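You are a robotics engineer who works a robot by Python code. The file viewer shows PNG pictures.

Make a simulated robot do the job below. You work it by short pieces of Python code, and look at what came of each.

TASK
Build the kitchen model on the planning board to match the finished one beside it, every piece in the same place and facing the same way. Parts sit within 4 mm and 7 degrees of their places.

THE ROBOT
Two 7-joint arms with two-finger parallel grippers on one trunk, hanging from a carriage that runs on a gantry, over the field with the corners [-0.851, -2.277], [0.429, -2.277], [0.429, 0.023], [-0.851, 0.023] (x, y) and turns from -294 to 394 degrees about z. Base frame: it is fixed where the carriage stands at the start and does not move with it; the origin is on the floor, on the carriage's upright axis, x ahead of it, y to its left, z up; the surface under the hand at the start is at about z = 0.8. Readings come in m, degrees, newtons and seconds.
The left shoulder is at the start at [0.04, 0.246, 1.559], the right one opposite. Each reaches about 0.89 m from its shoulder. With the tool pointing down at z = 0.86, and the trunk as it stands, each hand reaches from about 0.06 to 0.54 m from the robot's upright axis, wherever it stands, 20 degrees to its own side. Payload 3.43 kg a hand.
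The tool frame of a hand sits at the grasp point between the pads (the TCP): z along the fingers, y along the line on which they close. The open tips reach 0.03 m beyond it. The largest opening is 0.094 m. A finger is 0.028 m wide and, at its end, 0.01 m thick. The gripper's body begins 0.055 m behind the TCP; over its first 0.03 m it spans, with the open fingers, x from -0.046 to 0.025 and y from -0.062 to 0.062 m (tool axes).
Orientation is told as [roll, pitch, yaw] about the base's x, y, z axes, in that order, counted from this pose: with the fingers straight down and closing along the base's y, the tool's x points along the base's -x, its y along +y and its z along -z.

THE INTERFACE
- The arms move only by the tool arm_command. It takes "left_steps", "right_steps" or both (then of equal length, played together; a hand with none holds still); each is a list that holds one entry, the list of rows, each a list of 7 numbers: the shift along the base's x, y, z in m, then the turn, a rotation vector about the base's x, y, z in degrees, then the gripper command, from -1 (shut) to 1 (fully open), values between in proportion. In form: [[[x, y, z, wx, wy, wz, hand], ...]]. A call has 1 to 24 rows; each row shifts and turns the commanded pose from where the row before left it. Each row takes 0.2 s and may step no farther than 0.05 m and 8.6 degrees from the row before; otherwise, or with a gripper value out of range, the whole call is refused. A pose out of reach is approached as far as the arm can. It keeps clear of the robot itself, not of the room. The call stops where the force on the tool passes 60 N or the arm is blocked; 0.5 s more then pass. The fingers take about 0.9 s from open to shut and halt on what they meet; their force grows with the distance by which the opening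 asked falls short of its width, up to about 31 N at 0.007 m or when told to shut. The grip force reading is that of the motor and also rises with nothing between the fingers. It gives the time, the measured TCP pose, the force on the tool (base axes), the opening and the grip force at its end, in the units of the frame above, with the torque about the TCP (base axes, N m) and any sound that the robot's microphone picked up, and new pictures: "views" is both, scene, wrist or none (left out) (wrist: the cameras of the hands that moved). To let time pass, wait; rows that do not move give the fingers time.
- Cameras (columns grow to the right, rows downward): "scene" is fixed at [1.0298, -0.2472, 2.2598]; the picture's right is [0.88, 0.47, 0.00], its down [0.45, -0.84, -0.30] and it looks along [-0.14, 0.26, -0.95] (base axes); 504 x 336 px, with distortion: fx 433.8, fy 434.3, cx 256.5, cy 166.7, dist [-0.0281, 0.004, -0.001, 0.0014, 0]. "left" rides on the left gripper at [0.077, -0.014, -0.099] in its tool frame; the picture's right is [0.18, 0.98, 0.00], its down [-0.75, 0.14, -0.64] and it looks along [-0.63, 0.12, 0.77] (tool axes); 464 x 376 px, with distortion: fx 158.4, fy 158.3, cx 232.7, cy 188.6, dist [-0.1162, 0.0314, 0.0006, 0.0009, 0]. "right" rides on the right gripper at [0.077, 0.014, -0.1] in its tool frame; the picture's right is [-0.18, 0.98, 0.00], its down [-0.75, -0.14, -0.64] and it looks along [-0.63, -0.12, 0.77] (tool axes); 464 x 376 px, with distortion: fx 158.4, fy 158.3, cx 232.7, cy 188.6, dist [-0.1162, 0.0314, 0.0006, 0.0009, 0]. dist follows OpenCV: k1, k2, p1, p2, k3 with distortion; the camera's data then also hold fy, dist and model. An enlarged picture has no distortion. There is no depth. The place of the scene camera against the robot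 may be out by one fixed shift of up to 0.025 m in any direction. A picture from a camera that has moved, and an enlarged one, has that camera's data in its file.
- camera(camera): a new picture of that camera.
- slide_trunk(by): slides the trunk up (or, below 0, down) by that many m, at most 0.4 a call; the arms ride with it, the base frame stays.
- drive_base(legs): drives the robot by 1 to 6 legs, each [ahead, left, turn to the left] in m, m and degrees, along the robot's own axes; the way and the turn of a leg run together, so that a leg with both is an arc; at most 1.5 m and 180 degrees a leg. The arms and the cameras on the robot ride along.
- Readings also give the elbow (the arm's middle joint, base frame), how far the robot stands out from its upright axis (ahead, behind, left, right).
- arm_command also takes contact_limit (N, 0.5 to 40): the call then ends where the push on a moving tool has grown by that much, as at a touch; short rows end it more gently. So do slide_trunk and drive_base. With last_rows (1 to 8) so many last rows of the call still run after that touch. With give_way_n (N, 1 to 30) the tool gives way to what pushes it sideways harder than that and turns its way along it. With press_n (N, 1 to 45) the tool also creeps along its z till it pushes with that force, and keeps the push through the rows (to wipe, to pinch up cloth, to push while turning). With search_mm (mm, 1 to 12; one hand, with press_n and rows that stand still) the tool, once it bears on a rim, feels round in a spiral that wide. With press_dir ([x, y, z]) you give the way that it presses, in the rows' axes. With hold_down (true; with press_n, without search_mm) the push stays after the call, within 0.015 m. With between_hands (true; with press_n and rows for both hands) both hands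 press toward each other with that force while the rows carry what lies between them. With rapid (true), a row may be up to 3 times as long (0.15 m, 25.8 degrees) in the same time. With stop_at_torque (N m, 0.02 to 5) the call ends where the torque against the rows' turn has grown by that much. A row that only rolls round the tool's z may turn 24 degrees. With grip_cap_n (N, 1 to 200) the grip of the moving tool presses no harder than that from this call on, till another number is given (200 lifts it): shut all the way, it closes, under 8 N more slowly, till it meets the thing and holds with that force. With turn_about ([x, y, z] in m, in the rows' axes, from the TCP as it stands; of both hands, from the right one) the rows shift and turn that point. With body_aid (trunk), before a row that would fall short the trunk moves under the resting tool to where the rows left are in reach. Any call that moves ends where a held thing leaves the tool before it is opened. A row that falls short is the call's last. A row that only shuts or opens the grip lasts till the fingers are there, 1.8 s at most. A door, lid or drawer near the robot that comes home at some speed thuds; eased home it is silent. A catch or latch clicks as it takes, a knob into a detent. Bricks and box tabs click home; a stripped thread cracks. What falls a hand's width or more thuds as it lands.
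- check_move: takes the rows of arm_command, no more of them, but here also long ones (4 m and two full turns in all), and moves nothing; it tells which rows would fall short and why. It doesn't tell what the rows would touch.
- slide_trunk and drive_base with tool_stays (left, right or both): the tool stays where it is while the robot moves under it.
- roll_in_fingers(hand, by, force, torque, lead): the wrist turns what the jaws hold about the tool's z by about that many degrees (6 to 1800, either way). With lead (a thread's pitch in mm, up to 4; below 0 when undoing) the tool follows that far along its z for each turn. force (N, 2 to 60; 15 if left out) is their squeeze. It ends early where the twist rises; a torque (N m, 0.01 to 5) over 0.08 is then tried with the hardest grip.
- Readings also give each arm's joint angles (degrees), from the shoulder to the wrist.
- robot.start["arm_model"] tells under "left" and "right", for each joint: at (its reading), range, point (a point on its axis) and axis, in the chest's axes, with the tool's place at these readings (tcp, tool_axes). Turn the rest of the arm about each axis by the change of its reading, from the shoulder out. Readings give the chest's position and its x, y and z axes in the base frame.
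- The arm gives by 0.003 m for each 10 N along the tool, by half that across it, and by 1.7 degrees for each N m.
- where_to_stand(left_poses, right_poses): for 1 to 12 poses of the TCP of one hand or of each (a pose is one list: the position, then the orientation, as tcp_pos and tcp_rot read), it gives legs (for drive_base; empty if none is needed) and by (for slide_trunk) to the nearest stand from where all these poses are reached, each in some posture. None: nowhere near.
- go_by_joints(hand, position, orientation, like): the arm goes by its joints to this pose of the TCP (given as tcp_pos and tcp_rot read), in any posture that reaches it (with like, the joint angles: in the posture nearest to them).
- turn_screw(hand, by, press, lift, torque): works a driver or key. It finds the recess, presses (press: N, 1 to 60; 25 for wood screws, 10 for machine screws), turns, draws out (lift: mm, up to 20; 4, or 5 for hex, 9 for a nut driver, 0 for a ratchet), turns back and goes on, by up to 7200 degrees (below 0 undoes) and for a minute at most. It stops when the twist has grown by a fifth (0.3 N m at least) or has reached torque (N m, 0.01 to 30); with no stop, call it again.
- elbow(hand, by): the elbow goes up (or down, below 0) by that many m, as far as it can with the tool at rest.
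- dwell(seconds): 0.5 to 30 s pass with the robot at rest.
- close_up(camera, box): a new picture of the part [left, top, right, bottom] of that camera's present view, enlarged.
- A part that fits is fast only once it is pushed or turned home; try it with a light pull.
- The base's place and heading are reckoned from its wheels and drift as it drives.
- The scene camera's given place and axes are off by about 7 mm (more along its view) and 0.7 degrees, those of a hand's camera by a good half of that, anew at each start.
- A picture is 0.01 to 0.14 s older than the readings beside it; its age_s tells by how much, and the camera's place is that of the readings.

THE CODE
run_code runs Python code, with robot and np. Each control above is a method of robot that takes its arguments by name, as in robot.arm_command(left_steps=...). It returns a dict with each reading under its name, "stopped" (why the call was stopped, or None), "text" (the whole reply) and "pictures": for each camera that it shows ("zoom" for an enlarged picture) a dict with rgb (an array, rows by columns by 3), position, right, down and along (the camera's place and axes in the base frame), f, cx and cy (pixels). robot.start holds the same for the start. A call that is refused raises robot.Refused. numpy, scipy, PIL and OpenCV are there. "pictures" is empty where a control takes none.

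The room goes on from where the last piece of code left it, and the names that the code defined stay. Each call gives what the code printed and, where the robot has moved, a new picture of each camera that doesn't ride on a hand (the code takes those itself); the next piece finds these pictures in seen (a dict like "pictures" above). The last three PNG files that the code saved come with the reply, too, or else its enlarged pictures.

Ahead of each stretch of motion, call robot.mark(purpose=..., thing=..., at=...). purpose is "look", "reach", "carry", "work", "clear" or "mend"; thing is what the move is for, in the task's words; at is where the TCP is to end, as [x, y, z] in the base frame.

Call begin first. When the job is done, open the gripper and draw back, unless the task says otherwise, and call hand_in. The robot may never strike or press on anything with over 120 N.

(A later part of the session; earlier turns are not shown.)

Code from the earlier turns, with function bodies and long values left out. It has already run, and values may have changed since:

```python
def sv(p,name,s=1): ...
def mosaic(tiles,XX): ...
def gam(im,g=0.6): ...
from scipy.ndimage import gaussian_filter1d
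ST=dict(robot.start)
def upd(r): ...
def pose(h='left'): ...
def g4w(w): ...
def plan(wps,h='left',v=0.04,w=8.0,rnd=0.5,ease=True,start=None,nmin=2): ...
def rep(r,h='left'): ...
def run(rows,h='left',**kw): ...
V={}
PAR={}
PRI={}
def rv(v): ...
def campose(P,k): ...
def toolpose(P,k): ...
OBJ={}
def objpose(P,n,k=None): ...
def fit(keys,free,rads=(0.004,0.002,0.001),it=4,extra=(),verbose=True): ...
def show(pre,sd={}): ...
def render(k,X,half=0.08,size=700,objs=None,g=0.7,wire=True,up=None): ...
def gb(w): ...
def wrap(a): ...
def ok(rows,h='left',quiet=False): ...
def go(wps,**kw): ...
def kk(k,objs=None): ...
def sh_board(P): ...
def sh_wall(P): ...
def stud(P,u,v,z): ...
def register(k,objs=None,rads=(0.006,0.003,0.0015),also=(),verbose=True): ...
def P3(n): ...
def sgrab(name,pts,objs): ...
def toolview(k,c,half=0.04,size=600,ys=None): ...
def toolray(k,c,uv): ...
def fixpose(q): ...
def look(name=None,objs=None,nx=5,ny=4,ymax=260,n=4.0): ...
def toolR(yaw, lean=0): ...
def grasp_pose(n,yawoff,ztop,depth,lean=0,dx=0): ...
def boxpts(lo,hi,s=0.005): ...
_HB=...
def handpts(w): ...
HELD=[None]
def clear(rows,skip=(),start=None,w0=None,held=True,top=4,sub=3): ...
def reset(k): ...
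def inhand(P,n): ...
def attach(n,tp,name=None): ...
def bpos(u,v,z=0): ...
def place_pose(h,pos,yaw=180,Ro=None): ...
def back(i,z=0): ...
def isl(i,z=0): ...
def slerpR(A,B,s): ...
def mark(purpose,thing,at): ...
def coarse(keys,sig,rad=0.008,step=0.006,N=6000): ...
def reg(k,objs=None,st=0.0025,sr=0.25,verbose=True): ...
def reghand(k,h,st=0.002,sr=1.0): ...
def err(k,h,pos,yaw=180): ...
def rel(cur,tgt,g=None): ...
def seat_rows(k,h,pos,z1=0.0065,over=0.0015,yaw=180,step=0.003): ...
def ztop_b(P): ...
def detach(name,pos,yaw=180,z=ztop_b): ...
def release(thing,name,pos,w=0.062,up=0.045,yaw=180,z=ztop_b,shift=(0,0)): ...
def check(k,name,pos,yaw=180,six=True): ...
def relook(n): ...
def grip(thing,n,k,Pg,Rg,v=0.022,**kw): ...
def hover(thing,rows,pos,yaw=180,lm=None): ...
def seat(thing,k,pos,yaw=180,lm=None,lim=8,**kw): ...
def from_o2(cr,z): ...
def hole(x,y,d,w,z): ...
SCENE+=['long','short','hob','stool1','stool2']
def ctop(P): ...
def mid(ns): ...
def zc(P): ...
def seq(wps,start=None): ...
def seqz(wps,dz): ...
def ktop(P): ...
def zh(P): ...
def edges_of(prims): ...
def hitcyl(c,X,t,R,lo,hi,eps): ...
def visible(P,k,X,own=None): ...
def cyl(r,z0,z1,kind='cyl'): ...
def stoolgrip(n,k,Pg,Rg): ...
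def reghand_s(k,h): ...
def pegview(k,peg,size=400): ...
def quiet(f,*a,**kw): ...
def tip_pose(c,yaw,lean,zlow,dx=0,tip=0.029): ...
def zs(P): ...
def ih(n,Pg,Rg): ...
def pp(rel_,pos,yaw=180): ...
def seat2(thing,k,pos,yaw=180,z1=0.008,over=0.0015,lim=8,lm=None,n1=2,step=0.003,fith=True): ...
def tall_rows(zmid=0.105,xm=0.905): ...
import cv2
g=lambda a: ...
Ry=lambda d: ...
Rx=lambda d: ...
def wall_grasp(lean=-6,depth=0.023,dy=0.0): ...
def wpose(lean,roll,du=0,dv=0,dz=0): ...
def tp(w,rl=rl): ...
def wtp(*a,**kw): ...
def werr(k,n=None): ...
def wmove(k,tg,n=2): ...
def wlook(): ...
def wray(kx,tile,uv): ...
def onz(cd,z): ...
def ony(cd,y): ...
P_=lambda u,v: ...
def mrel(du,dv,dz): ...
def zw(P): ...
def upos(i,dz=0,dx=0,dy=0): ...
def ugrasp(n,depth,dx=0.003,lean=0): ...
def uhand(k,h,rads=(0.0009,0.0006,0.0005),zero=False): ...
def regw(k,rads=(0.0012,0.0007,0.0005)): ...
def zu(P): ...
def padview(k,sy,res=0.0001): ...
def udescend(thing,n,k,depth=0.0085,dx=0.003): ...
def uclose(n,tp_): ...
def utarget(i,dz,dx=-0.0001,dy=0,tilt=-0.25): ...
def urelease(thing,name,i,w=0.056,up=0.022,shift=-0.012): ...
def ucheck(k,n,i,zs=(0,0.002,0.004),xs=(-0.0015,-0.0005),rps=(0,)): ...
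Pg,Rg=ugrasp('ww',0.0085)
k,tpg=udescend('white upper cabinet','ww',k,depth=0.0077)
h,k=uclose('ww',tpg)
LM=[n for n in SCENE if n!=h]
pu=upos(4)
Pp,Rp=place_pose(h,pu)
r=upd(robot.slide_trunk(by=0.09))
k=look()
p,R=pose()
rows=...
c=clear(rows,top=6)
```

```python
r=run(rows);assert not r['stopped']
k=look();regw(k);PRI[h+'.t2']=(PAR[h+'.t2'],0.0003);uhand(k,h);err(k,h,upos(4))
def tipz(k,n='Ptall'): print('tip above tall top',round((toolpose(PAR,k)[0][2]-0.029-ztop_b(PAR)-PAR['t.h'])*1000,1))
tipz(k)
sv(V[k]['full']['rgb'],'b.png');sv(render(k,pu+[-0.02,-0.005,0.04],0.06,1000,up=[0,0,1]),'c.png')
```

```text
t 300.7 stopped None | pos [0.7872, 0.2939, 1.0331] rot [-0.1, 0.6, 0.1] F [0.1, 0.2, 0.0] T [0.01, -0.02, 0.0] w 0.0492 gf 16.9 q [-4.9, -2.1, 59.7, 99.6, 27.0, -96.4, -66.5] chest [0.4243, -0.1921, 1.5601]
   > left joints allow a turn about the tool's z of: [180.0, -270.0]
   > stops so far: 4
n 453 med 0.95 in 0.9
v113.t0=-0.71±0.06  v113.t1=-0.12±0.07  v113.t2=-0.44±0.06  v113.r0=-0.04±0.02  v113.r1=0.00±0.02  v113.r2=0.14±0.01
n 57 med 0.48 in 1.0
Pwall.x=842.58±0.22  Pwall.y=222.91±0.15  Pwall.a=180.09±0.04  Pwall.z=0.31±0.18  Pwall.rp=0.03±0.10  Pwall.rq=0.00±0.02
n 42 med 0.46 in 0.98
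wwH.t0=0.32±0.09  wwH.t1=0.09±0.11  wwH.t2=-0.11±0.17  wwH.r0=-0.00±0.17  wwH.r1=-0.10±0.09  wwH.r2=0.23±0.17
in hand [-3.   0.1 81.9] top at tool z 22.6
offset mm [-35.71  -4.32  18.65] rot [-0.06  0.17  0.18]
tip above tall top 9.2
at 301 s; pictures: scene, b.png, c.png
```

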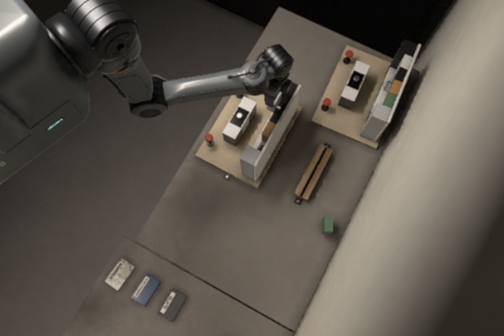

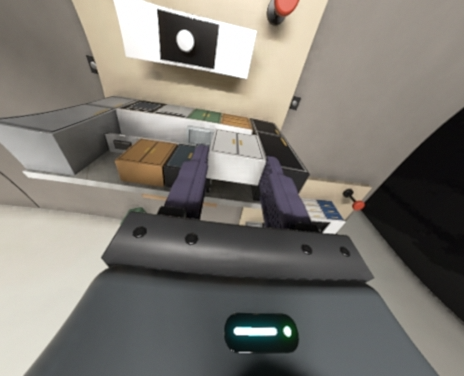

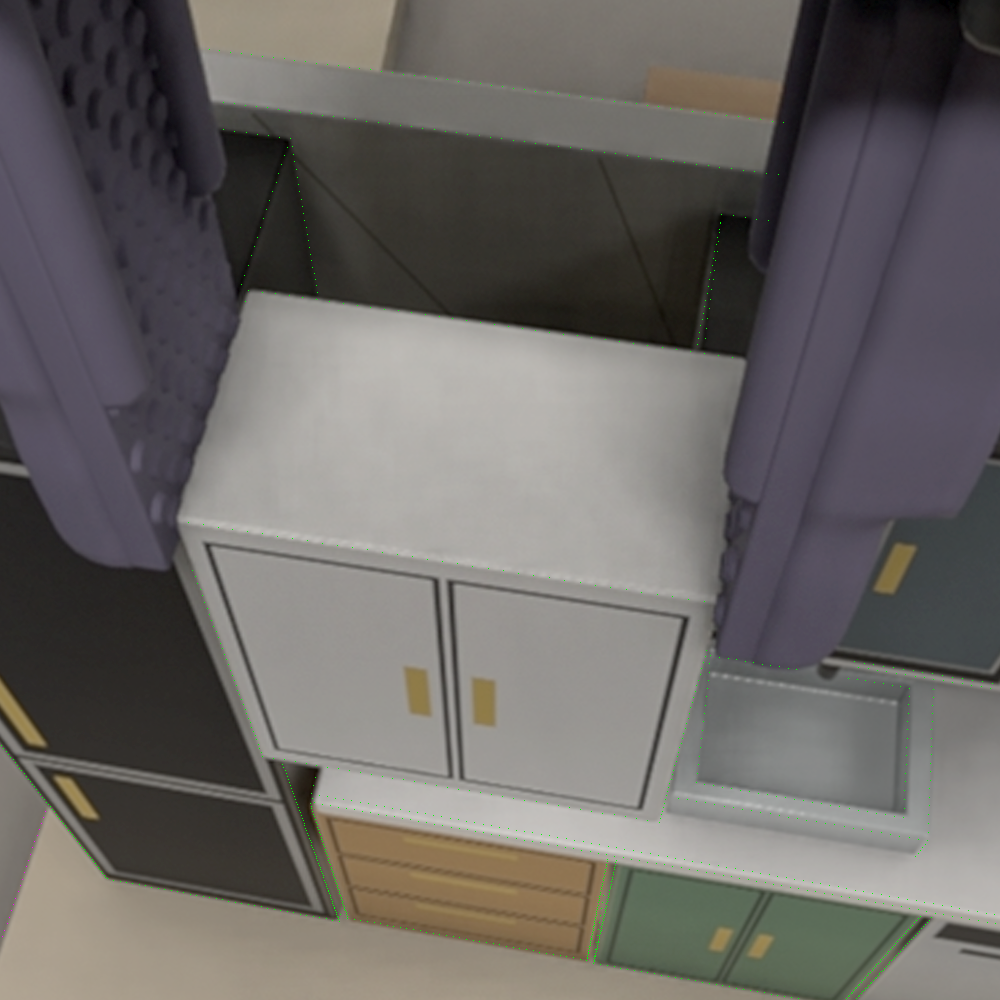

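```python
def regw(k,rads=(0.0012,0.0007,0.0005),L=None):
    L=L or [n for n in SCENE if n not in (HELD[0],'Pwall') and not n.startswith('Pw_')];reg(k,L)
    PRI['Pwall.x']=(0.8428,0.0002);PRI['Pwall.y']=(0.2235,0.0001);PRI['Pwall.a']=(np.radians(180.09),np.radians(0.03));PRI['Pwall.z']=(0.0007,0.0001);PRI['Pwall.rq']=(0,np.radians(0.02));PRI['Pwall.rp']=(0,np.radians(1))
    sd=fit(kk(k,['Pwall']),('Pwall.',),rads=rads);show('Pwall.',sd)
def gaps(k,lo,hi):
    """side gaps (mm) of the held cabinet to its neighbours, neighbours refitted in y in this view"""
    t,R=objpose(PAR,HELD[0],k);out=[]
    for n,sg in ((lo,-1),(hi,1)):
        y0=PAR[n+'.y'];old=PRI[n+'.y'];PRI[n+'.y']=(y0,0.001);quiet(fit,kk(k,[n]),(n+'.y',),rads=(0.001,0.0006));dy=PAR[n+'.y']-y0;PAR[n+'.y']=y0;PRI[n+'.y']=old
        tn,Rn=objpose(PAR,n);hw=0.0249 if OBJ[n]['shape']=='tall' else PAR['u.w']/2;g_=[]
        for z in (0,0.05):
            for x in (-0.0133,0.0133):
                c=t+R@np.array([x,-sg*PAR['u.w']/2,z]);g_.append(round((abs(((c-tn)@Rn)[1])-hw)*1000,1) if sg*(tn[1]-c[1])>0 else -99)
        print('gap to',n,g_,'refit shift',round(dy*1000,2))
regw(k);uhand(k,h);gaps(k,'Pw_d','Ptall')
a=utarget(4,0.0135,dx=-0.031,dy=0.0001,tilt=0)
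rows=wmove(k,a,2);assert ok(rows)
r=run(rows,contact_limit=2.5)
k=look();regw(k);uhand(k,h);err(k,h,upos(4));tipz(k);gaps(k,'Pw_d','Ptall')
sv(render(k,pu+[-0.02,-0.0,0.05],0.05,1000,up=[0,0,1]),'c.png')
```

```text
n 453 med 0.97 in 0.91
v113.t0=-0.70±0.06  v113.t1=-0.12±0.07  v113.t2=-0.44±0.06  v113.r0=-0.04±0.02  v113.r1=0.01±0.02  v113.r2=0.15±0.01
n 57 med 0.36 in 1.0
Pwall.x=842.66±0.16  Pwall.y=223.39±0.08  Pwall.a=180.10±0.02  Pwall.z=0.79±0.09  Pwall.rp=0.18±0.06  Pwall.rq=-0.00±0.02
n 42 med 0.47 in 0.98
wwH.t0=0.32±0.09  wwH.t1=0.09±0.11  wwH.t2=-0.11±0.17  wwH.r0=-0.00±0.17  wwH.r1=-0.10±0.09  wwH.r2=0.23±0.17
in hand [-3.   0.1 81.9] top at tool z 22.6
gap to Pw_d [np.float64(-3.6), np.float64(-3.6), np.float64(-3.6), np.float64(-3.7)] refit shift -0.1
gap to Ptall [np.float64(6.3), np.float64(6.5), np.float64(6.4), np.float64(6.6)] refit shift -0.06
2 rows: every row is in reach
t 301.6 stopped None | pos [0.7927, 0.2992, 1.0279] rot [0.1, 0.2, 0.1] F [-0.7, 0.5, -0.5] T [0.02, 0.0, 0.03] w 0.0492 gf 16.8 q [-3.8, -1.8, 60.6, 97.9, 26.7, -95.1, -67.0] chest [0.4243, -0.1921, 1.56]
   > left joints allow a turn about the tool's z of: [180.0, -280.0]
   > stops so far: 4
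n 437 med 0.87 in 0.9
v114.t0=-1.15±0.06  v114.t1=0.33±0.06  v114.t2=-0.20±0.06  v114.r0=-0.12±0.02  v114.r1=0.35±0.02  v114.r2=0.15±0.01
n 57 med 0.39 in 0.96
Pwall.x=842.62±0.16  Pwall.y=223.42±0.08  Pwall.a=180.09±0.02  Pwall.z=0.80±0.09  Pwall.rp=0.15±0.06  Pwall.rq=-0.00±0.02
n 42 med 0.13 in 1.0
wwH.t0=0.49±0.08  wwH.t1=0.23±0.10  wwH.t2=-0.44±0.16  wwH.r0=-0.10±0.16  wwH.r1=-0.15±0.09  wwH.r2=0.04±0.17
in hand [-2.8  0.2 81.6] top at tool z 22.3
offset mm [-32.12  -0.59  13.49] rot [0.09 0.11 0.36]
tip above tall top 4.2
gap to Pw_d [np.float64(0.7), np.float64(0.5), np.float64(0.5), np.float64(0.4)] refit shift -0.12
gap to Ptall [np.float64(2.0), np.float64(2.3), np.float64(2.2), np.float64(2.5)] refit shift 0.0
at 302 s; pictures: scene, c.png
```

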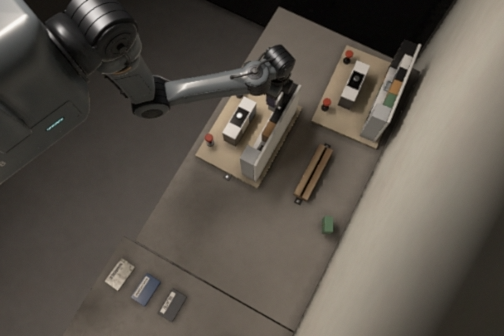

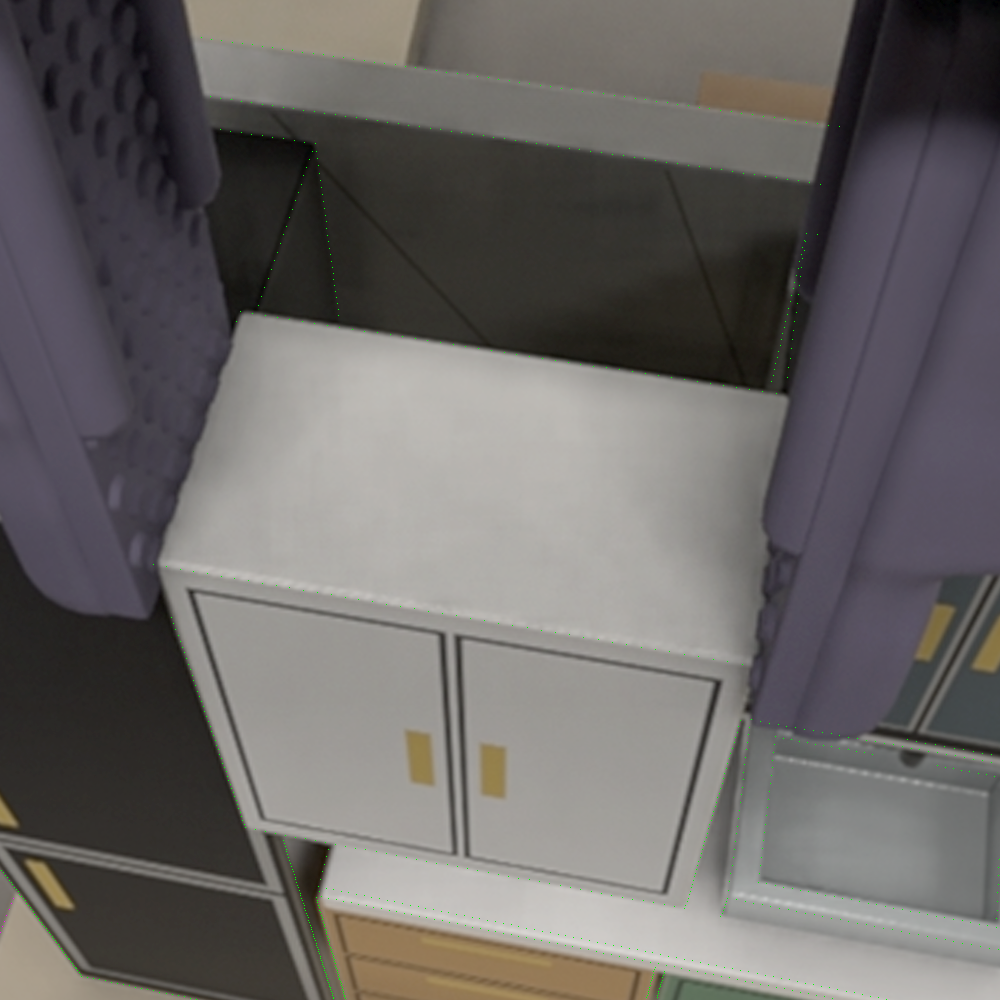

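```python
cur=toolpose(PAR,k);wp=[utarget(4,0.0133,dx=-0.0305,dy=0.0004,tilt=0)]+[utarget(4,dz,dx=dx,dy=dy,tilt=-0.2) for dx,dy,dz in ((-0.026,0.0004,0.0132),(-0.018,0.0003,0.013),(-0.009,0.0002,0.0127),(-0.002,0.0001,0.0122),(-0.0005,0.0001,0.0108))]
rows=[]
for t_ in wp: rows.append(rel(cur,t_));cur=t_
assert ok(rows);r=run(rows,contact_limit=3)
k=look();regw(k,rads=(0.002,0.001,0.0006));uhand(k,h);err(k,h,upos(4));tipz(k);gaps(k,'Pw_d','Ptall')
sv(render(k,pu+[-0.005,-0.0,0.04],0.05,1000,up=[0,0,1]),'c.png')
```

```text
6 rows: every row is in reach
t 303.4 stopped None | pos [0.8238, 0.2997, 1.0235] rot [-0.4, -0.1, -0.5] F [0.7, -0.4, -1.2] T [0.02, 0.0, 0.0] w 0.0492 gf 16.4 q [-1.1, 1.3, 58.5, 93.2, 26.4, -94.4, -65.2] chest [0.4243, -0.1921, 1.56]
   > left joints allow a turn about the tool's z of: [190.0, -280.0]
   > stops so far: 4
n 415 med 0.61 in 0.95
v115.t0=-0.20±0.05  v115.t1=0.60±0.07  v115.t2=0.19±0.08  v115.r0=-0.04±0.03  v115.r1=-0.05±0.02  v115.r2=0.08±0.01
n 24 med 0.6 in 0.92
Pwall.x=842.91±0.19  Pwall.y=223.45±0.08  Pwall.a=180.09±0.03  Pwall.z=0.71±0.09  Pwall.rp=-0.06±0.08  Pwall.rq=-0.00±0.02
n 42 med 0.16 in 1.0
wwH.t0=0.23±0.08  wwH.t1=0.18±0.10  wwH.t2=0.23±0.16  wwH.r0=-0.08±0.16  wwH.r1=-0.12±0.09  wwH.r2=0.09±0.17
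in hand [-3.1  0.2 82.3] top at tool z 22.9
offset mm [ 0.83 -0.15  9.13] rot [-0.26 -0.47 -0.25]
tip above tall top 0.4
gap to Pw_d [np.float64(1.0), np.float64(1.1), np.float64(1.2), np.float64(1.3)] refit shift 0.15
gap to Ptall [np.float64(1.6), np.float64(1.5), np.float64(1.5), np.float64(1.5)] refit shift -0.02
at 303 s; pictures: scene, c.png
```

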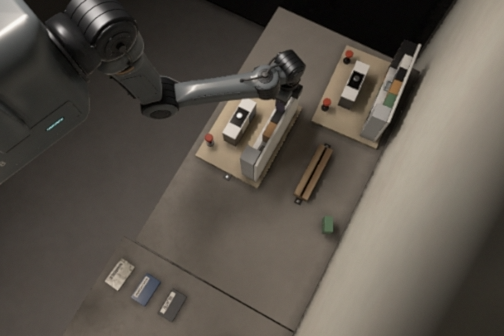

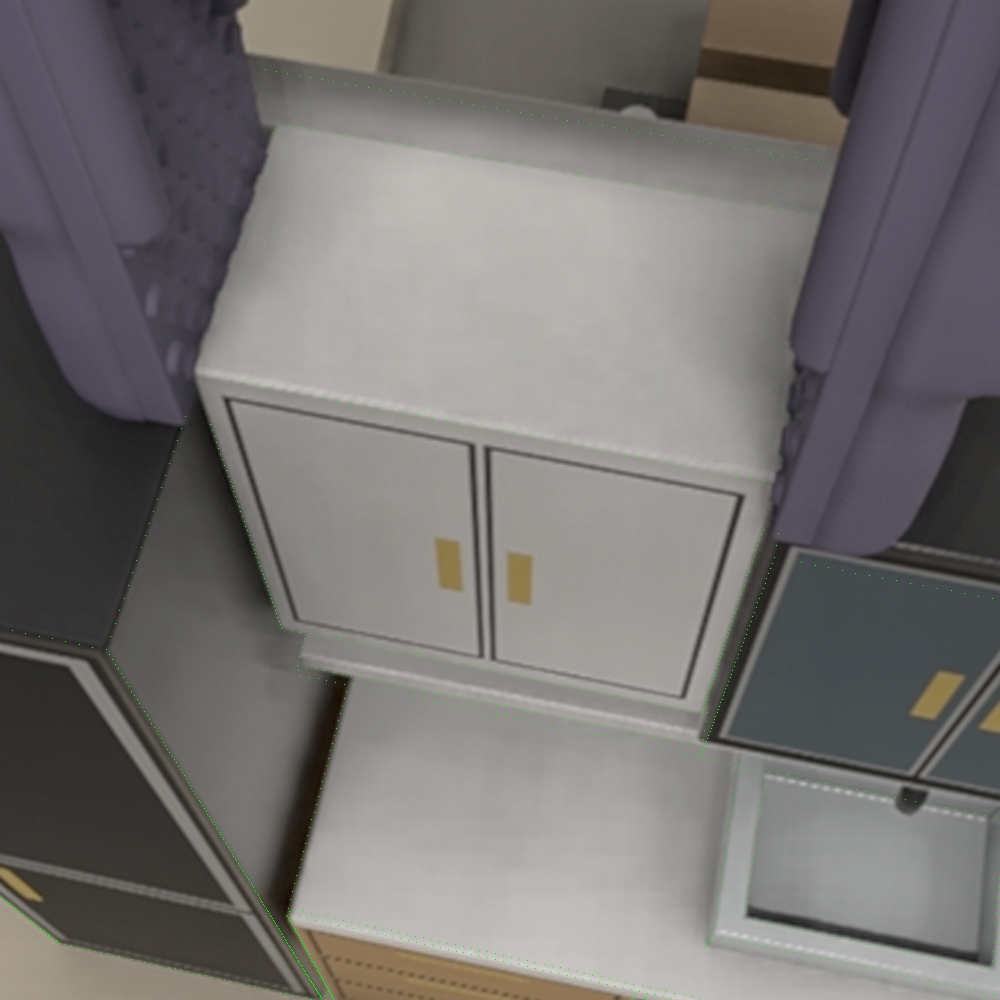

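```python
k=urelease('white upper cabinet','Pw_w',4,up=0.025)
ucheck(k,'Pw_d',3,zs=(0,0.001))
sv(render(k,pu+[-0.005,-0.02,0.03],0.06,1000,up=[0,0,1]),'c.png')
```

```text
t 305.2 stopped None | pos [0.811, 0.3003, 1.049] rot [-0.4, -0.1, -0.4] F [0.1, -0.2, 0.9] T [0.02, 0.02, -0.01] w 0.0563 gf 0.0 q [-3.6, 0.9, 58.2, 98.8, 26.5, -98.7, -64.7] chest [0.4243, -0.1921, 1.56]
   > left joints allow a turn about the tool's z of: [180.0, -50.0]
   > stops so far: 4

n 446 med 0.63 in 0.93
v116.t0=-1.36±0.05  v116.t1=1.25±0.08  v116.t2=0.09±0.08  v116.r0=0.02±0.03  v116.r1=-0.06±0.02  v116.r2=0.06±0.01
n 59 med 0.36 in 0.95
Pwall.x=842.80±0.15  Pwall.y=223.43±0.08  Pwall.a=180.07±0.02  Pwall.z=0.78±0.09  Pwall.rp=0.26±0.06  Pwall.rq=-0.01±0.02
Pw_w n 52 med 0.43 in 1.0 offset mm [-1.88 -0.33  1.72] rot [-0.46  0.26 -0.05]
Pw_w n 50 med 0.27 in 0.98 offset mm [-0.7   0.14  3.66] rot [ 0.06 -0.85  0.33]
Pw_w n 50 med 0.27 in 0.98 offset mm [-0.7   0.14  3.66] rot [ 0.06 -0.85  0.33]
Pw_d n 33 med 0.19 in 0.88 offset mm [ 0.76 -0.49 -0.68] rot [-0.43 -1.07  0.25]
Pw_d n 43 med 0.48 in 0.91 offset mm [-1.   -0.31 -0.33] rot [-0.29  0.24 -0.  ]
Pw_d n 45 med 0.24 in 0.91 offset mm [-0.71 -0.27 -0.96] rot [-0.13 -0.32 -0.06]
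at 305 s; pictures: scene, c.png
```

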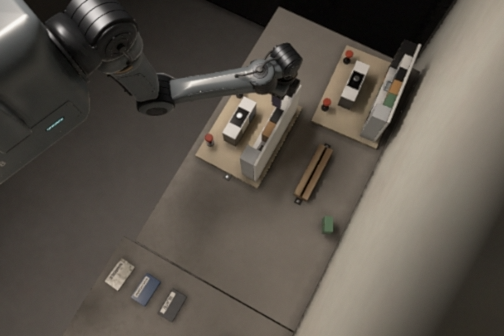

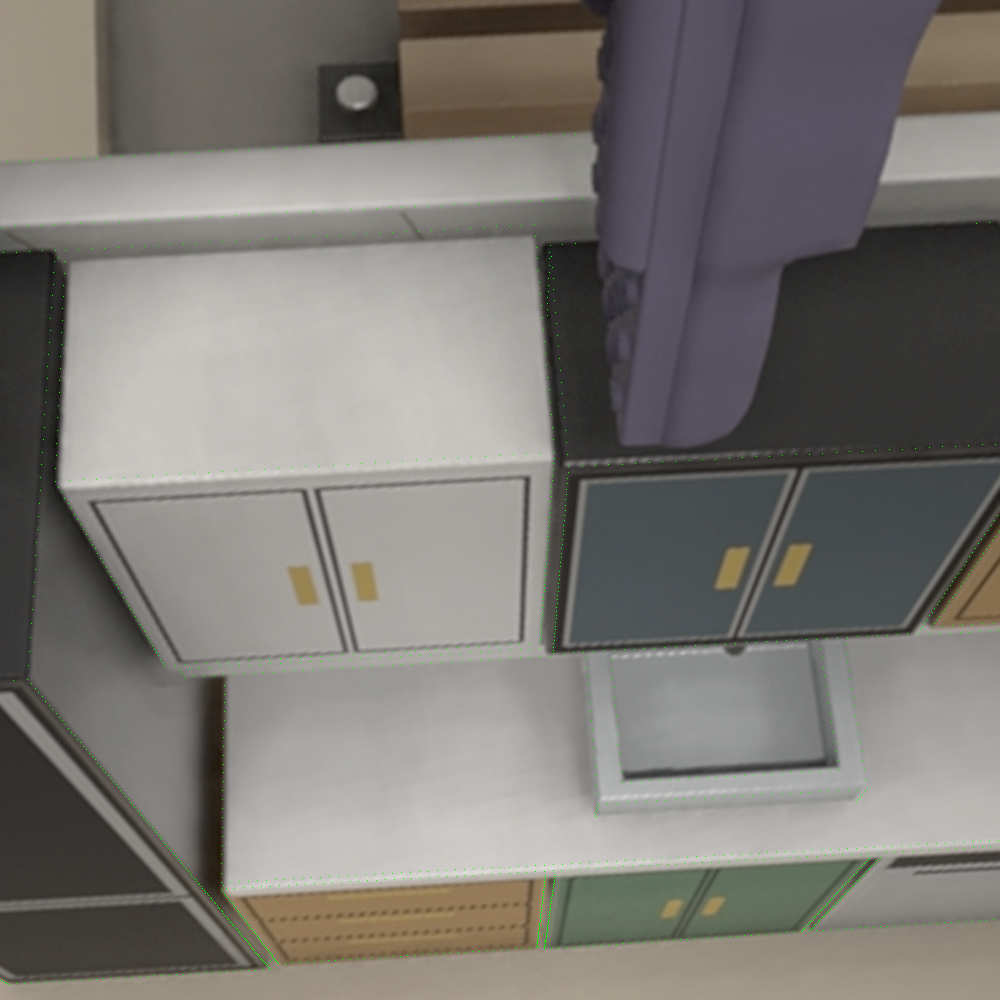

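```python
from scipy.optimize import least_squares
def sample(k,X):
    c,Rc=campose(PAR,k);Xn=V[k]['p0']+((X-c)@Rc.T)@V[k]['R0'];return np.array(mosaic(V[k]['tiles'],Xn)).astype(float)
DL={'l':0.0222,'r':-0.0222,'t':0.0563,'b':0.003}
def doorpts(k,t,R,DL,sign=1,rad=0.0012):
    out=[];s=np.arange(-rad,rad+1e-9,0.00005);xf=PAR['u.d']/2
    for nm in DL:
        if nm in 'lr': ps=[np.array([xf,DL[nm],z]) for z in np.linspace(0.008,0.05,10)];nn=np.array([0,1.,0]);ss=s
        else: ps=[np.array([xf,y,DL[nm]]) for y in (-0.019,-0.015,-0.011,-0.007,0.007,0.011,0.015,0.019)];nn=np.array([0,0,1.]);ss=s*(1.8 if nm=='t' else 2.2)
        X=np.array([[p_+nn*q for q in ss] for p_ in ps]);Xw=X@R.T+t
        vis=visible(PAR,k,Xw[:,len(ss)//2]+R[:,0]*0.001) if False else np.ones(len(ps),bool)
        G=sample(k,Xw).mean(-1)*sign
        for g_,p_ in zip(G,ps):
            g_=gaussian_filter1d(g_,1.5);i=g_.argmin()
            if 5<i<len(ss)-6 and min(g_[:i].max(),g_[i:].max())-g_[i]>12:
                lv=g_[i]+0.55*(min(g_[:i].max(),g_[i:].max())-g_[i]);a=i;b=i
                while a>0 and g_[a-1]<lv:a-=1
                while b<len(ss)-1 and g_[b+1]<lv:b+=1
                w=lv-g_[a:b+1];q=(w*ss[a:b+1]).sum()/w.sum();out.append((nm,p_+nn*q,(p_+nn*q)@R.T+t))
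    return out
for kx in ('v111','v112','v113','v114','v115'):
    t,R=objpose(PAR,'wwH',kx);o=doorpts(kx,t,R,DL);print(kx,{nm:(round(np.median([p_[1 if nm in 'lr' else 2] for n_,p_,_ in o if n_==nm])*1000,2),sum(n_==nm for n_,_,_ in o)) for nm in DL})
print(inhand(PAR,'wwH')[0])
sv(np.zeros((8,8,3),np.uint8),'b.png')
```

```text
v111 {'l': (np.float64(22.2), 10), 'r': (np.float64(-22.49), 10), 't': (np.float64(55.81), 8), 'b': (np.float64(3.43), 8)}
v112 {'l': (np.float64(22.2), 10), 'r': (np.float64(-22.49), 10), 't': (np.float64(55.82), 8), 'b': (np.float64(3.49), 8)}
v113 {'l': (np.float64(22.2), 10), 'r': (np.float64(-22.44), 10), 't': (np.float64(55.9), 8), 'b': (np.float64(3.57), 8)}
v114 {'l': (np.float64(22.19), 10), 'r': (np.float64(-22.45), 10), 't': (np.float64(55.9), 8), 'b': (np.float64(3.58), 8)}
v115 {'l': (np.float64(22.19), 10), 'r': (np.float64(-22.46), 10), 't': (np.float64(55.89), 8), 'b': (np.float64(3.58), 8)}
[-0.0031  0.0002  0.0823]
at 305 s; pictures: b.png
```

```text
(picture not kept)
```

```python
DL={'l':0.0223,'r':-0.0223,'t':0.05585,'b':0.0035}
def doorfit(k,n,i,DL=DL,sign=1,z0=0.0015,x0=-0.0007,tiltsig=3,setp=True):
    u=upos(i);tw,Rw=objpose(PAR,'Pwall');x=np.array([x0,0,z0,0,0,0.]);c=campose(PAR,k)[0]
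    P_=lambda x:(u+x[:3],rv(x[3:])@Rw)
    for it,rad in enumerate((0.0016,0.0012,0.001)):
        o=doorpts(k,*P_(x),DL,sign,rad)
        def f(x):
            t,R=P_(x);cl=(c-t)@R;e=[]
            for nm,_,Xw in o:
                d=(Xw-c)@R;q=cl+d*(PAR['u.d']/2-cl[0])/d[0]
                e.append((q[1]-DL[nm])/0.00005 if nm in 'lr' else (q[2]-DL[nm])/0.00012)
            return np.r_[e,x[3:]/np.radians(tiltsig)]
        s=least_squares(f,x,loss='cauchy',x_scale=[1e-3]*3+[1e-2]*3);x=s.x
    sd=np.sqrt(np.diag(np.linalg.inv(s.jac.T@s.jac)))
    print(n,k,'n',len(o),'med',np.median(abs(s.fun)).round(2),'offset',(x[:3]*1000).round(2),'±',(sd[:3]*1000).round(2),'rot',np.degrees(x[3:]).round(2),'±',np.degrees(sd[3:]).round(2))
    return x
doorfit(k,'Pw_w',4);doorfit(k,'Pw_w',4,tiltsig=0.1);doorfit(k,'Pw_w',4,z0=0.003)
regw('v101');doorfit('v101','Pw_o',2);doorfit('v101','Pw_o',2,tiltsig=0.1);regw(k)
sv(render(k,upos(4)+[-0.013,-0.025,0.03],0.035,1100,up=[0,0,1],wire=False),'c.png')
```

```text
Pw_w v116 n 36 med 0.22 offset [-0.91  0.21  1.64] ± [0.04 0.04 0.12] rot [ 0.01 -0.4   0.22] ± [0.06 0.04 0.07]
Pw_w v116 n 36 med 0.29 offset [-0.91  0.2   1.64] ± [0.04 0.03 0.12] rot [ 0.01 -0.39  0.2 ] ± [0.05 0.04 0.07]
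Pw_w v116 n 36 med 0.22 offset [-0.91  0.21  1.64] ± [0.04 0.04 0.12] rot [ 0.01 -0.4   0.22] ± [0.06 0.04 0.07]
n 504 med 0.59 in 0.93
v101.t0=1.00±0.05  v101.t1=-0.02±0.07  v101.t2=-0.53±0.05  v101.r0=-0.04±0.02  v101.r1=-0.07±0.02  v101.r2=-0.06±0.01
n 140 med 0.41 in 0.99
Pwall.x=842.81±0.13  Pwall.y=223.54±0.05  Pwall.a=180.11±0.02  Pwall.z=0.78±0.07  Pwall.rp=0.20±0.05  Pwall.rq=0.01±0.02
Pw_o v101 n 36 med 0.2 offset [-0.94 -0.33  1.3 ] ± [0.04 0.04 0.11] rot [-0.03 -0.36 -0.25] ± [0.06 0.03 0.07]
Pw_o v101 n 36 med 0.23 offset [-0.94 -0.32  1.28] ± [0.04 0.04 0.11] rot [-0.02 -0.36 -0.23] ± [0.05 0.03 0.06]
n 447 med 0.64 in 0.94
v116.t0=-1.36±0.05  v116.t1=1.25±0.08  v116.t2=0.08±0.08  v116.r0=0.02±0.03  v116.r1=-0.06±0.02  v116.r2=0.06±0.01
n 58 med 0.36 in 0.97
Pwall.x=842.79±0.15  Pwall.y=223.43±0.08  Pwall.a=180.07±0.02  Pwall.z=0.78±0.09  Pwall.rp=0.26±0.06  Pwall.rq=-0.01±0.02
at 305 s; pictures: c.png
```

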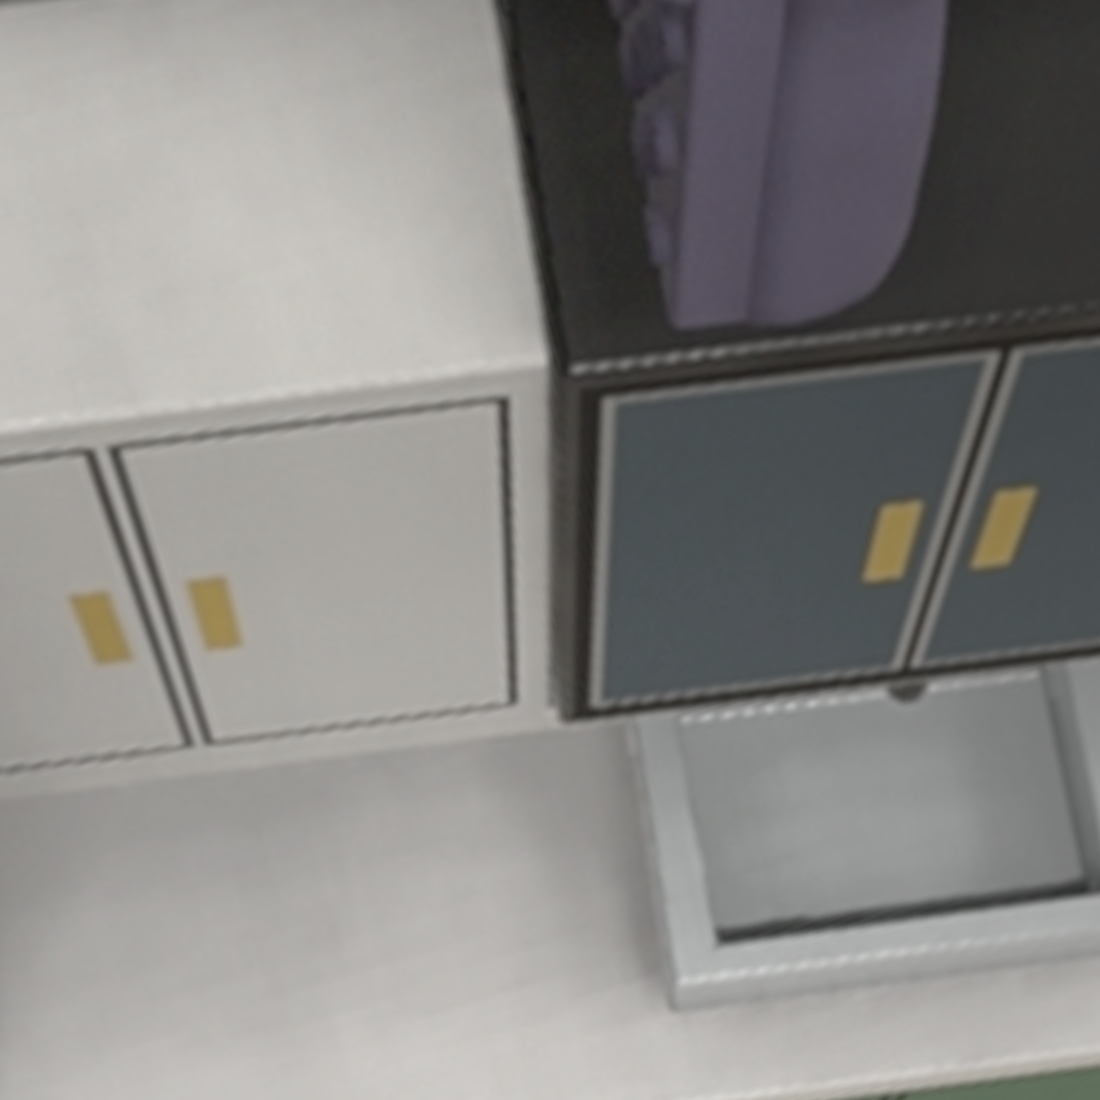

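```python
for a_,b_ in zip(['Pw_w'+s for s in ('.x','.y','.a','.z','.rp','.rq')],(upos(4)[0]-0.0007,upos(4)[1]+0.0002,PAR['Pwall.a'],0.0005,0,0)): PAR[a_]=b_
quiet(ucheck,'v108','Pw_d',3)
def topo(k,x0,x1,y0,y1,z,res=0.0004):
    YY,XX=np.meshgrid(np.arange(y1,y0,-res),np.arange(x1,x0,-res));im=np.ascontiguousarray(gam(sample(k,np.stack([XX,YY,np.full_like(XX,z)],-1)).astype(np.uint8),0.7))
    for x in np.arange(1.14,1.215,0.01):
        r_=int(round((x1-x)/res));im[r_,::8]=(0,255,0);cv2.putText(im,'%.2f'%x,(2,r_-2),0,0.4,(0,255,0),1)
    return im
sv(np.vstack([topo(kx,1.09,1.22,-0.15,0.2,PAR['tz']) for kx in ('v109','v112','v86')]),'b.png')
print({n:(np.round(v.min(0),3).tolist(),np.round(v.max(0),3).tolist()) for n,v in _HB.items()})
print(P3('wg'))
for ln in (0,6,9,12):
    Pg,Rg=ugrasp('wg',0.0085,lean=ln);print(ln,Pg.round(4),end=' ');clear([[0,0,-0.03,0,0,0,g4w(0.064)]],start=(Pg+[0,0,0.03],Rg),w0=0.064)
```

```text
{'plate': ([-0.026, -0.048, -0.115], [0.026, 0.048, -0.055]), 'led': ([-0.047, -0.018, -0.105], [-0.026, 0.018, -0.058]), 'cam': ([0.062, -0.032, -0.128], [0.1, 0.004, -0.088]), 'wrist': ([-0.05, -0.05, -0.24], [0.05, 0.05, -0.12])}
(array([1.1247, 0.0487]), np.float64(205.0436460272341))
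0 [1.122  0.0474 0.883 ] clear: wg/f+ 7.2@1, wg/f- 7.2@1, roomwall/led 9.8@1, roomwall/wrist 10.0@1 of 1
6 [1.1192 0.0461 0.8842] clear: wg/f+ 7.2@1, wg/f- 7.2@1, roomwall/led 18.4@1, roomwall/plate 24.3@1 of 1
9 [1.1178 0.0454 0.8847] clear: wg/f- 7.2@1, wg/f+ 7.2@1, roomwall/led 22.8@1 of 1
12 [1.1164 0.0448 0.8851] clear: wg/f+ 7.2@1, wg/f- 7.2@1 of 1
at 305 s; pictures: b.png
```

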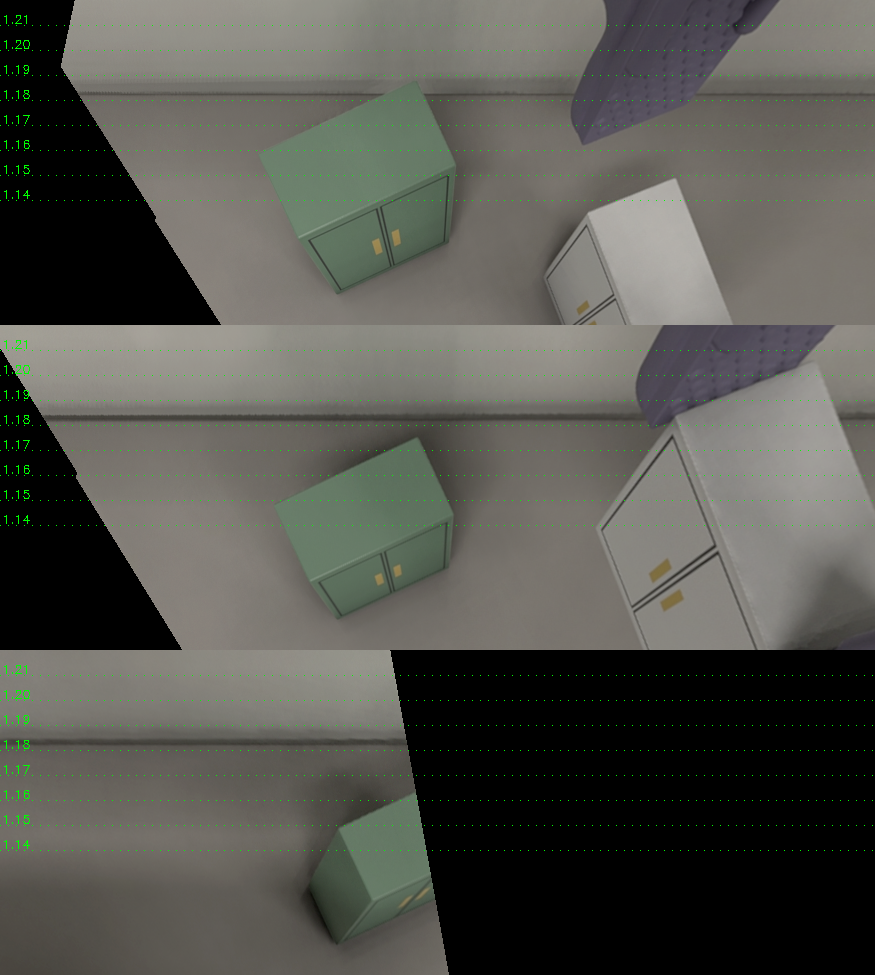

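```python
Pg,Rg=ugrasp('wg',0.009,lean=6);p,R=pose()
rows=plan([([0.90,0.24,1.052],slerpR(R,Rg,0.3),g4w(0.06)),([1.06,0.085,1.03],slerpR(R,Rg,0.9),g4w(0.066)),(Pg+[-0.003,0,0.13],Rg)],v=0.045);c=clear(rows+[[0,0,-0.1,0,0,0,g4w(0.066)]]);assert c>0.008 and ok(rows)
assert seq([(Pg+[0,0,0.13],Rg),(Pg+[0,0,0.09],Rg)])
mark('reach','green upper cabinet',Pg);r=run(rows);assert not r['stopped']
r=upd(robot.slide_trunk(by=-0.10));rep(r);print(ST['left_elbow'])
k=relook('wg')
sv(V[k]['full']['rgb'],'b.png');sv(render(k,[*P3('wg')[0],0.845],0.05,800,up=[0,0,1]),'c.png')
```

```text
clear: Pwall/f+ 20.1@1, Pwall/f- 20.5@1, roomwall/led 21.4@11, wg/f- 22.6@12 of 12
11 rows: every row is in reach
2 rows: every row is in reach
t 308.0 stopped None | pos [1.1173, 0.0438, 1.0145] rot [0.2, -6.2, 25.2] F [0.1, 0.1, 0.4] T [0.02, 0.01, 0.0] w 0.0659 gf 0.1 q [36.0, 5.0, 24.6, 44.2, 38.8, -69.1, -15.7] chest [0.425, -0.1933, 1.5602]
   > left joints allow a turn about the tool's z of: [340.0, -290.0]
   > stops so far: 4
t 309.8 stopped None | pos [1.1168, 0.0446, 0.9149] rot [0.1, -6.2, 25.2] F [0.4, -0.7, -0.1] T [-0.02, 0.02, -0.03] w 0.0659 gf 0.1 q [35.9, 4.9, 24.5, 44.6, 39.0, -69.3, -15.8] chest [0.4248, -0.1936, 1.4604]
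   > stops so far: 4
[0.7729, -0.0112, 1.2039]
n 52 med 0.35 in 1.0
v117.t0=0.38±0.16  v117.t1=0.56±0.14  v117.t2=0.17±0.19  v117.r0=0.03±0.09  v117.r1=0.08±0.08  v117.r2=0.07±0.11
n 52 med 0.3 in 1.0
wg moved [ 0.   -0.01] -0.08
at 310 s; pictures: scene, b.png, c.png
```

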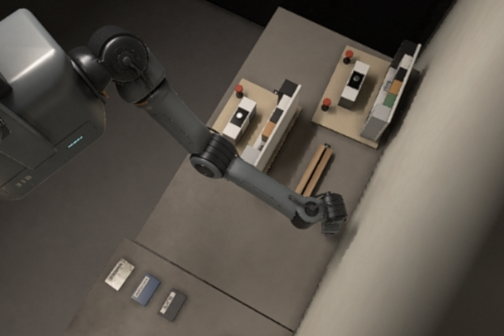

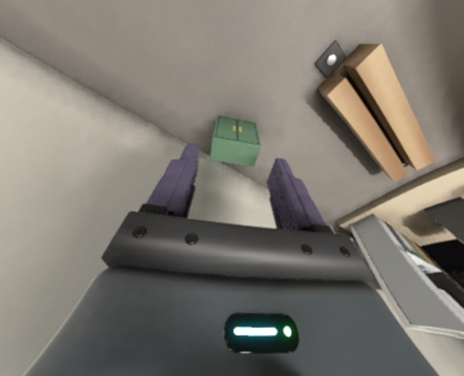

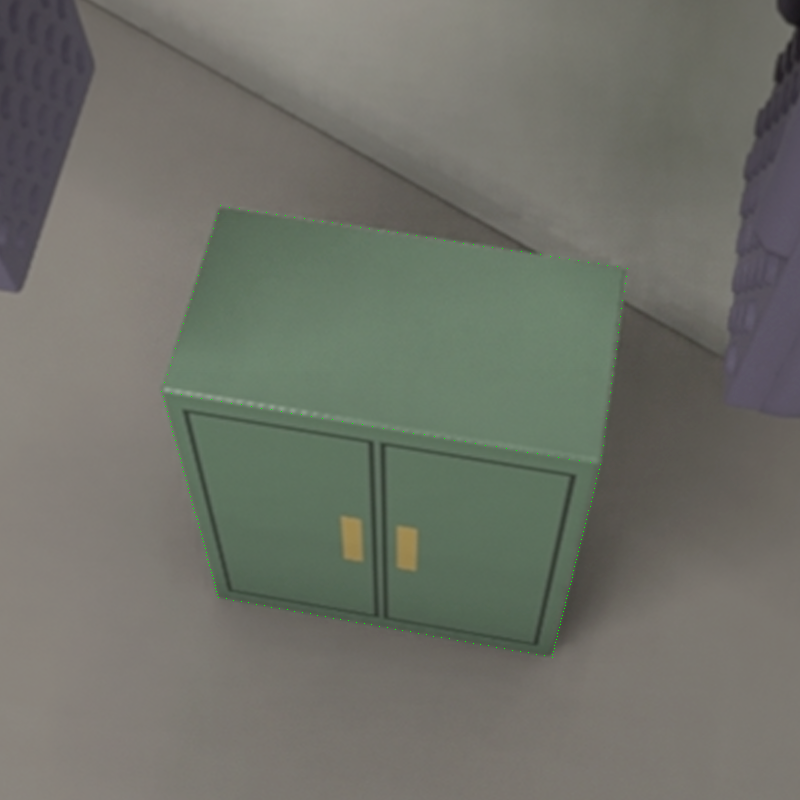

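```python
Pg,Rg=ugrasp('wg',0.009,dx=0.0025,lean=6);cur=toolpose(PAR,k);rows=plan([(Pg,Rg)],start=cur,v=0.02);assert clear(rows,start=cur)>0.003 and ok(rows,quiet=True)
mark('reach','green upper cabinet',Pg);r=run(rows);k=look();reg(k,['wg']);tpg=toolpose(PAR,k)
def pinch(tp_,t,R):
    return [np.round((((tp_[0]+tp_[1]@np.array([x,0,0.029])-t)@R)-[0,0,PAR['u.h']])*1000,1).tolist() for x in (0.0135,-0.0135)]
print('tip corners in cabinet frame (top=0)',pinch(tpg,*objpose(PAR,'wg')))
sv(render(k,[*P3('wg')[0],0.85],0.05,700,up=[0,0,1]),'c.png')
```

```text
clear: wg/f+ 8.2@3, wg/f- 8.2@4, roomwall/led 17.9@4, roomwall/plate 23.9@4 of 4
t 311.1 stopped None | pos [1.1197, 0.0461, 0.8843] rot [-0.3, -6.2, 24.8] F [-0.5, -0.6, -0.9] T [0.03, 0.0, 0.01] w 0.0659 gf 0.1 q [38.4, 6.2, 28.4, 35.4, 32.3, -62.3, -12.1] chest [0.4247, -0.1935, 1.4603]
   > left joints allow a turn about the tool's z of: [270.0, -220.0]
   > stops so far: 4
n 52 med 0.24 in 1.0
v118.t0=0.47±0.11  v118.t1=0.09±0.09  v118.t2=-1.25±0.13  v118.r0=0.04±0.09  v118.r1=0.18±0.08  v118.r2=-0.02±0.11
tip corners in cabinet frame (top=0) [[16.4, 0.2, -7.9], [-10.4, 0.3, -5.1]]
at 311 s; pictures: scene, c.png
```

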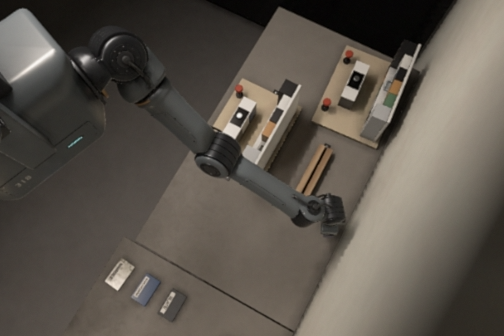

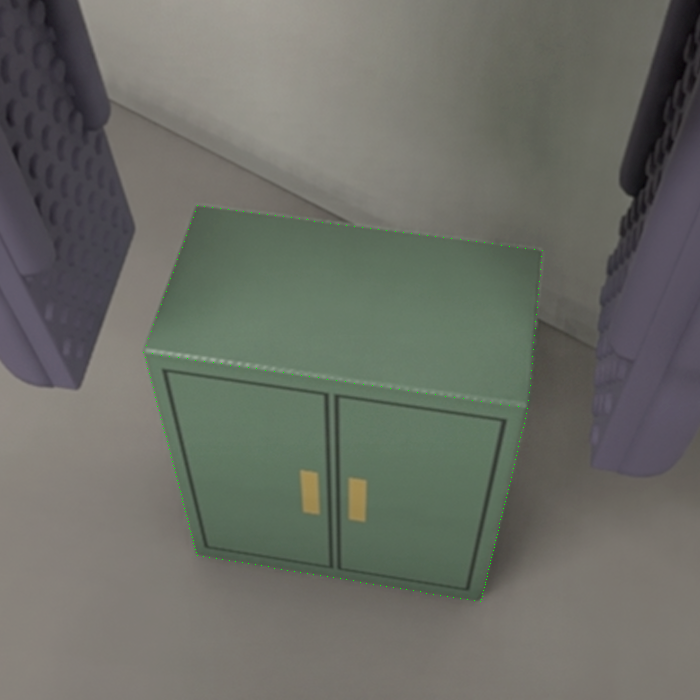

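```python
r=run([[0,0,0,0,0,0,-1]],grip_cap_n=18);assert r['left_grip_width']>0.04
h=attach('wg',tpg);PRI[h+'.t2']=(0,0.0005);LM=[n for n in SCENE if n!=h]
pu=upos(1);Pp,Rp=place_pose(h,pu)
mark('carry','green upper cabinet',Pp+[0,0,0.011]);r=upd(robot.slide_trunk(by=0.11));rep(r)
k=look();uhand(k,h);print(pinch(toolpose(PAR,k),*objpose(PAR,h,k)))
sv(render(k,objpose(PAR,h,k)[0]+[0,0,0.045],0.045,800,up=[0,0,1]),'c.png')
p,R=pose();Pp,Rp=place_pose(h,pu)
rows=plan([([0.95,0.005,1.025],slerpR(R,Rp,0.4)),([0.80,0.005,1.04],slerpR(R,Rp,0.8)),([0.735,0.06,1.042],Rp),([0.735,0.14,1.04],Rp),(Pp+[-0.055,0.008,0.02],Rp),(Pp+[-0.034,0.0045,0.017],Rp)],v=0.034)
c=clear(rows,top=6);ok(rows)
```

```text
t 312.3 stopped None | pos [1.1189, 0.0461, 0.8841] rot [-0.3, -6.3, 24.8] F [-1.1, 0.3, 1.7] T [0.02, -0.01, 0.03] w 0.0492 gf 16.7 q [38.1, 6.1, 28.4, 35.8, 32.5, -62.4, -12.2] chest [0.4247, -0.1934, 1.4604]
   > left joints allow a turn about the tool's z of: [270.0, -220.0]
   > stops so far: 4
t 314.2 stopped None | pos [1.1191, 0.0473, 0.9929] rot [-0.4, -6.3, 24.8] F [0.3, 0.3, 0.6] T [0.01, -0.01, 0.0] w 0.0491 gf 17.2 q [38.3, 6.0, 28.8, 35.6, 32.8, -62.2, -12.8] chest [0.4248, -0.1931, 1.5706]
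   > stops so far: 4
n 40 med 0.57 in 1.0
wgH.t0=0.44±0.09  wgH.t1=0.13±0.11  wgH.t2=0.62±0.20  wgH.r0=-0.13±0.20  wgH.r1=0.69±0.10  wgH.r2=-0.13±0.20
in hand [ 3.   0.4 82.4] top at tool z 23.1
[[16.7, 0.2, -7.5], [-10.1, 0.3, -4.3]]
clear: Pfridge/held 6.2@18, Pw_o/held 6.3@18, Pfridge/f- 7.7@18, Pw_o/f+ 14.1@18, Pwall/held 18.5@18, Pfridge/f+ 18.9@12 of 18
18 rows: every row is in reach
at 314 s; pictures: scene, c.png
```

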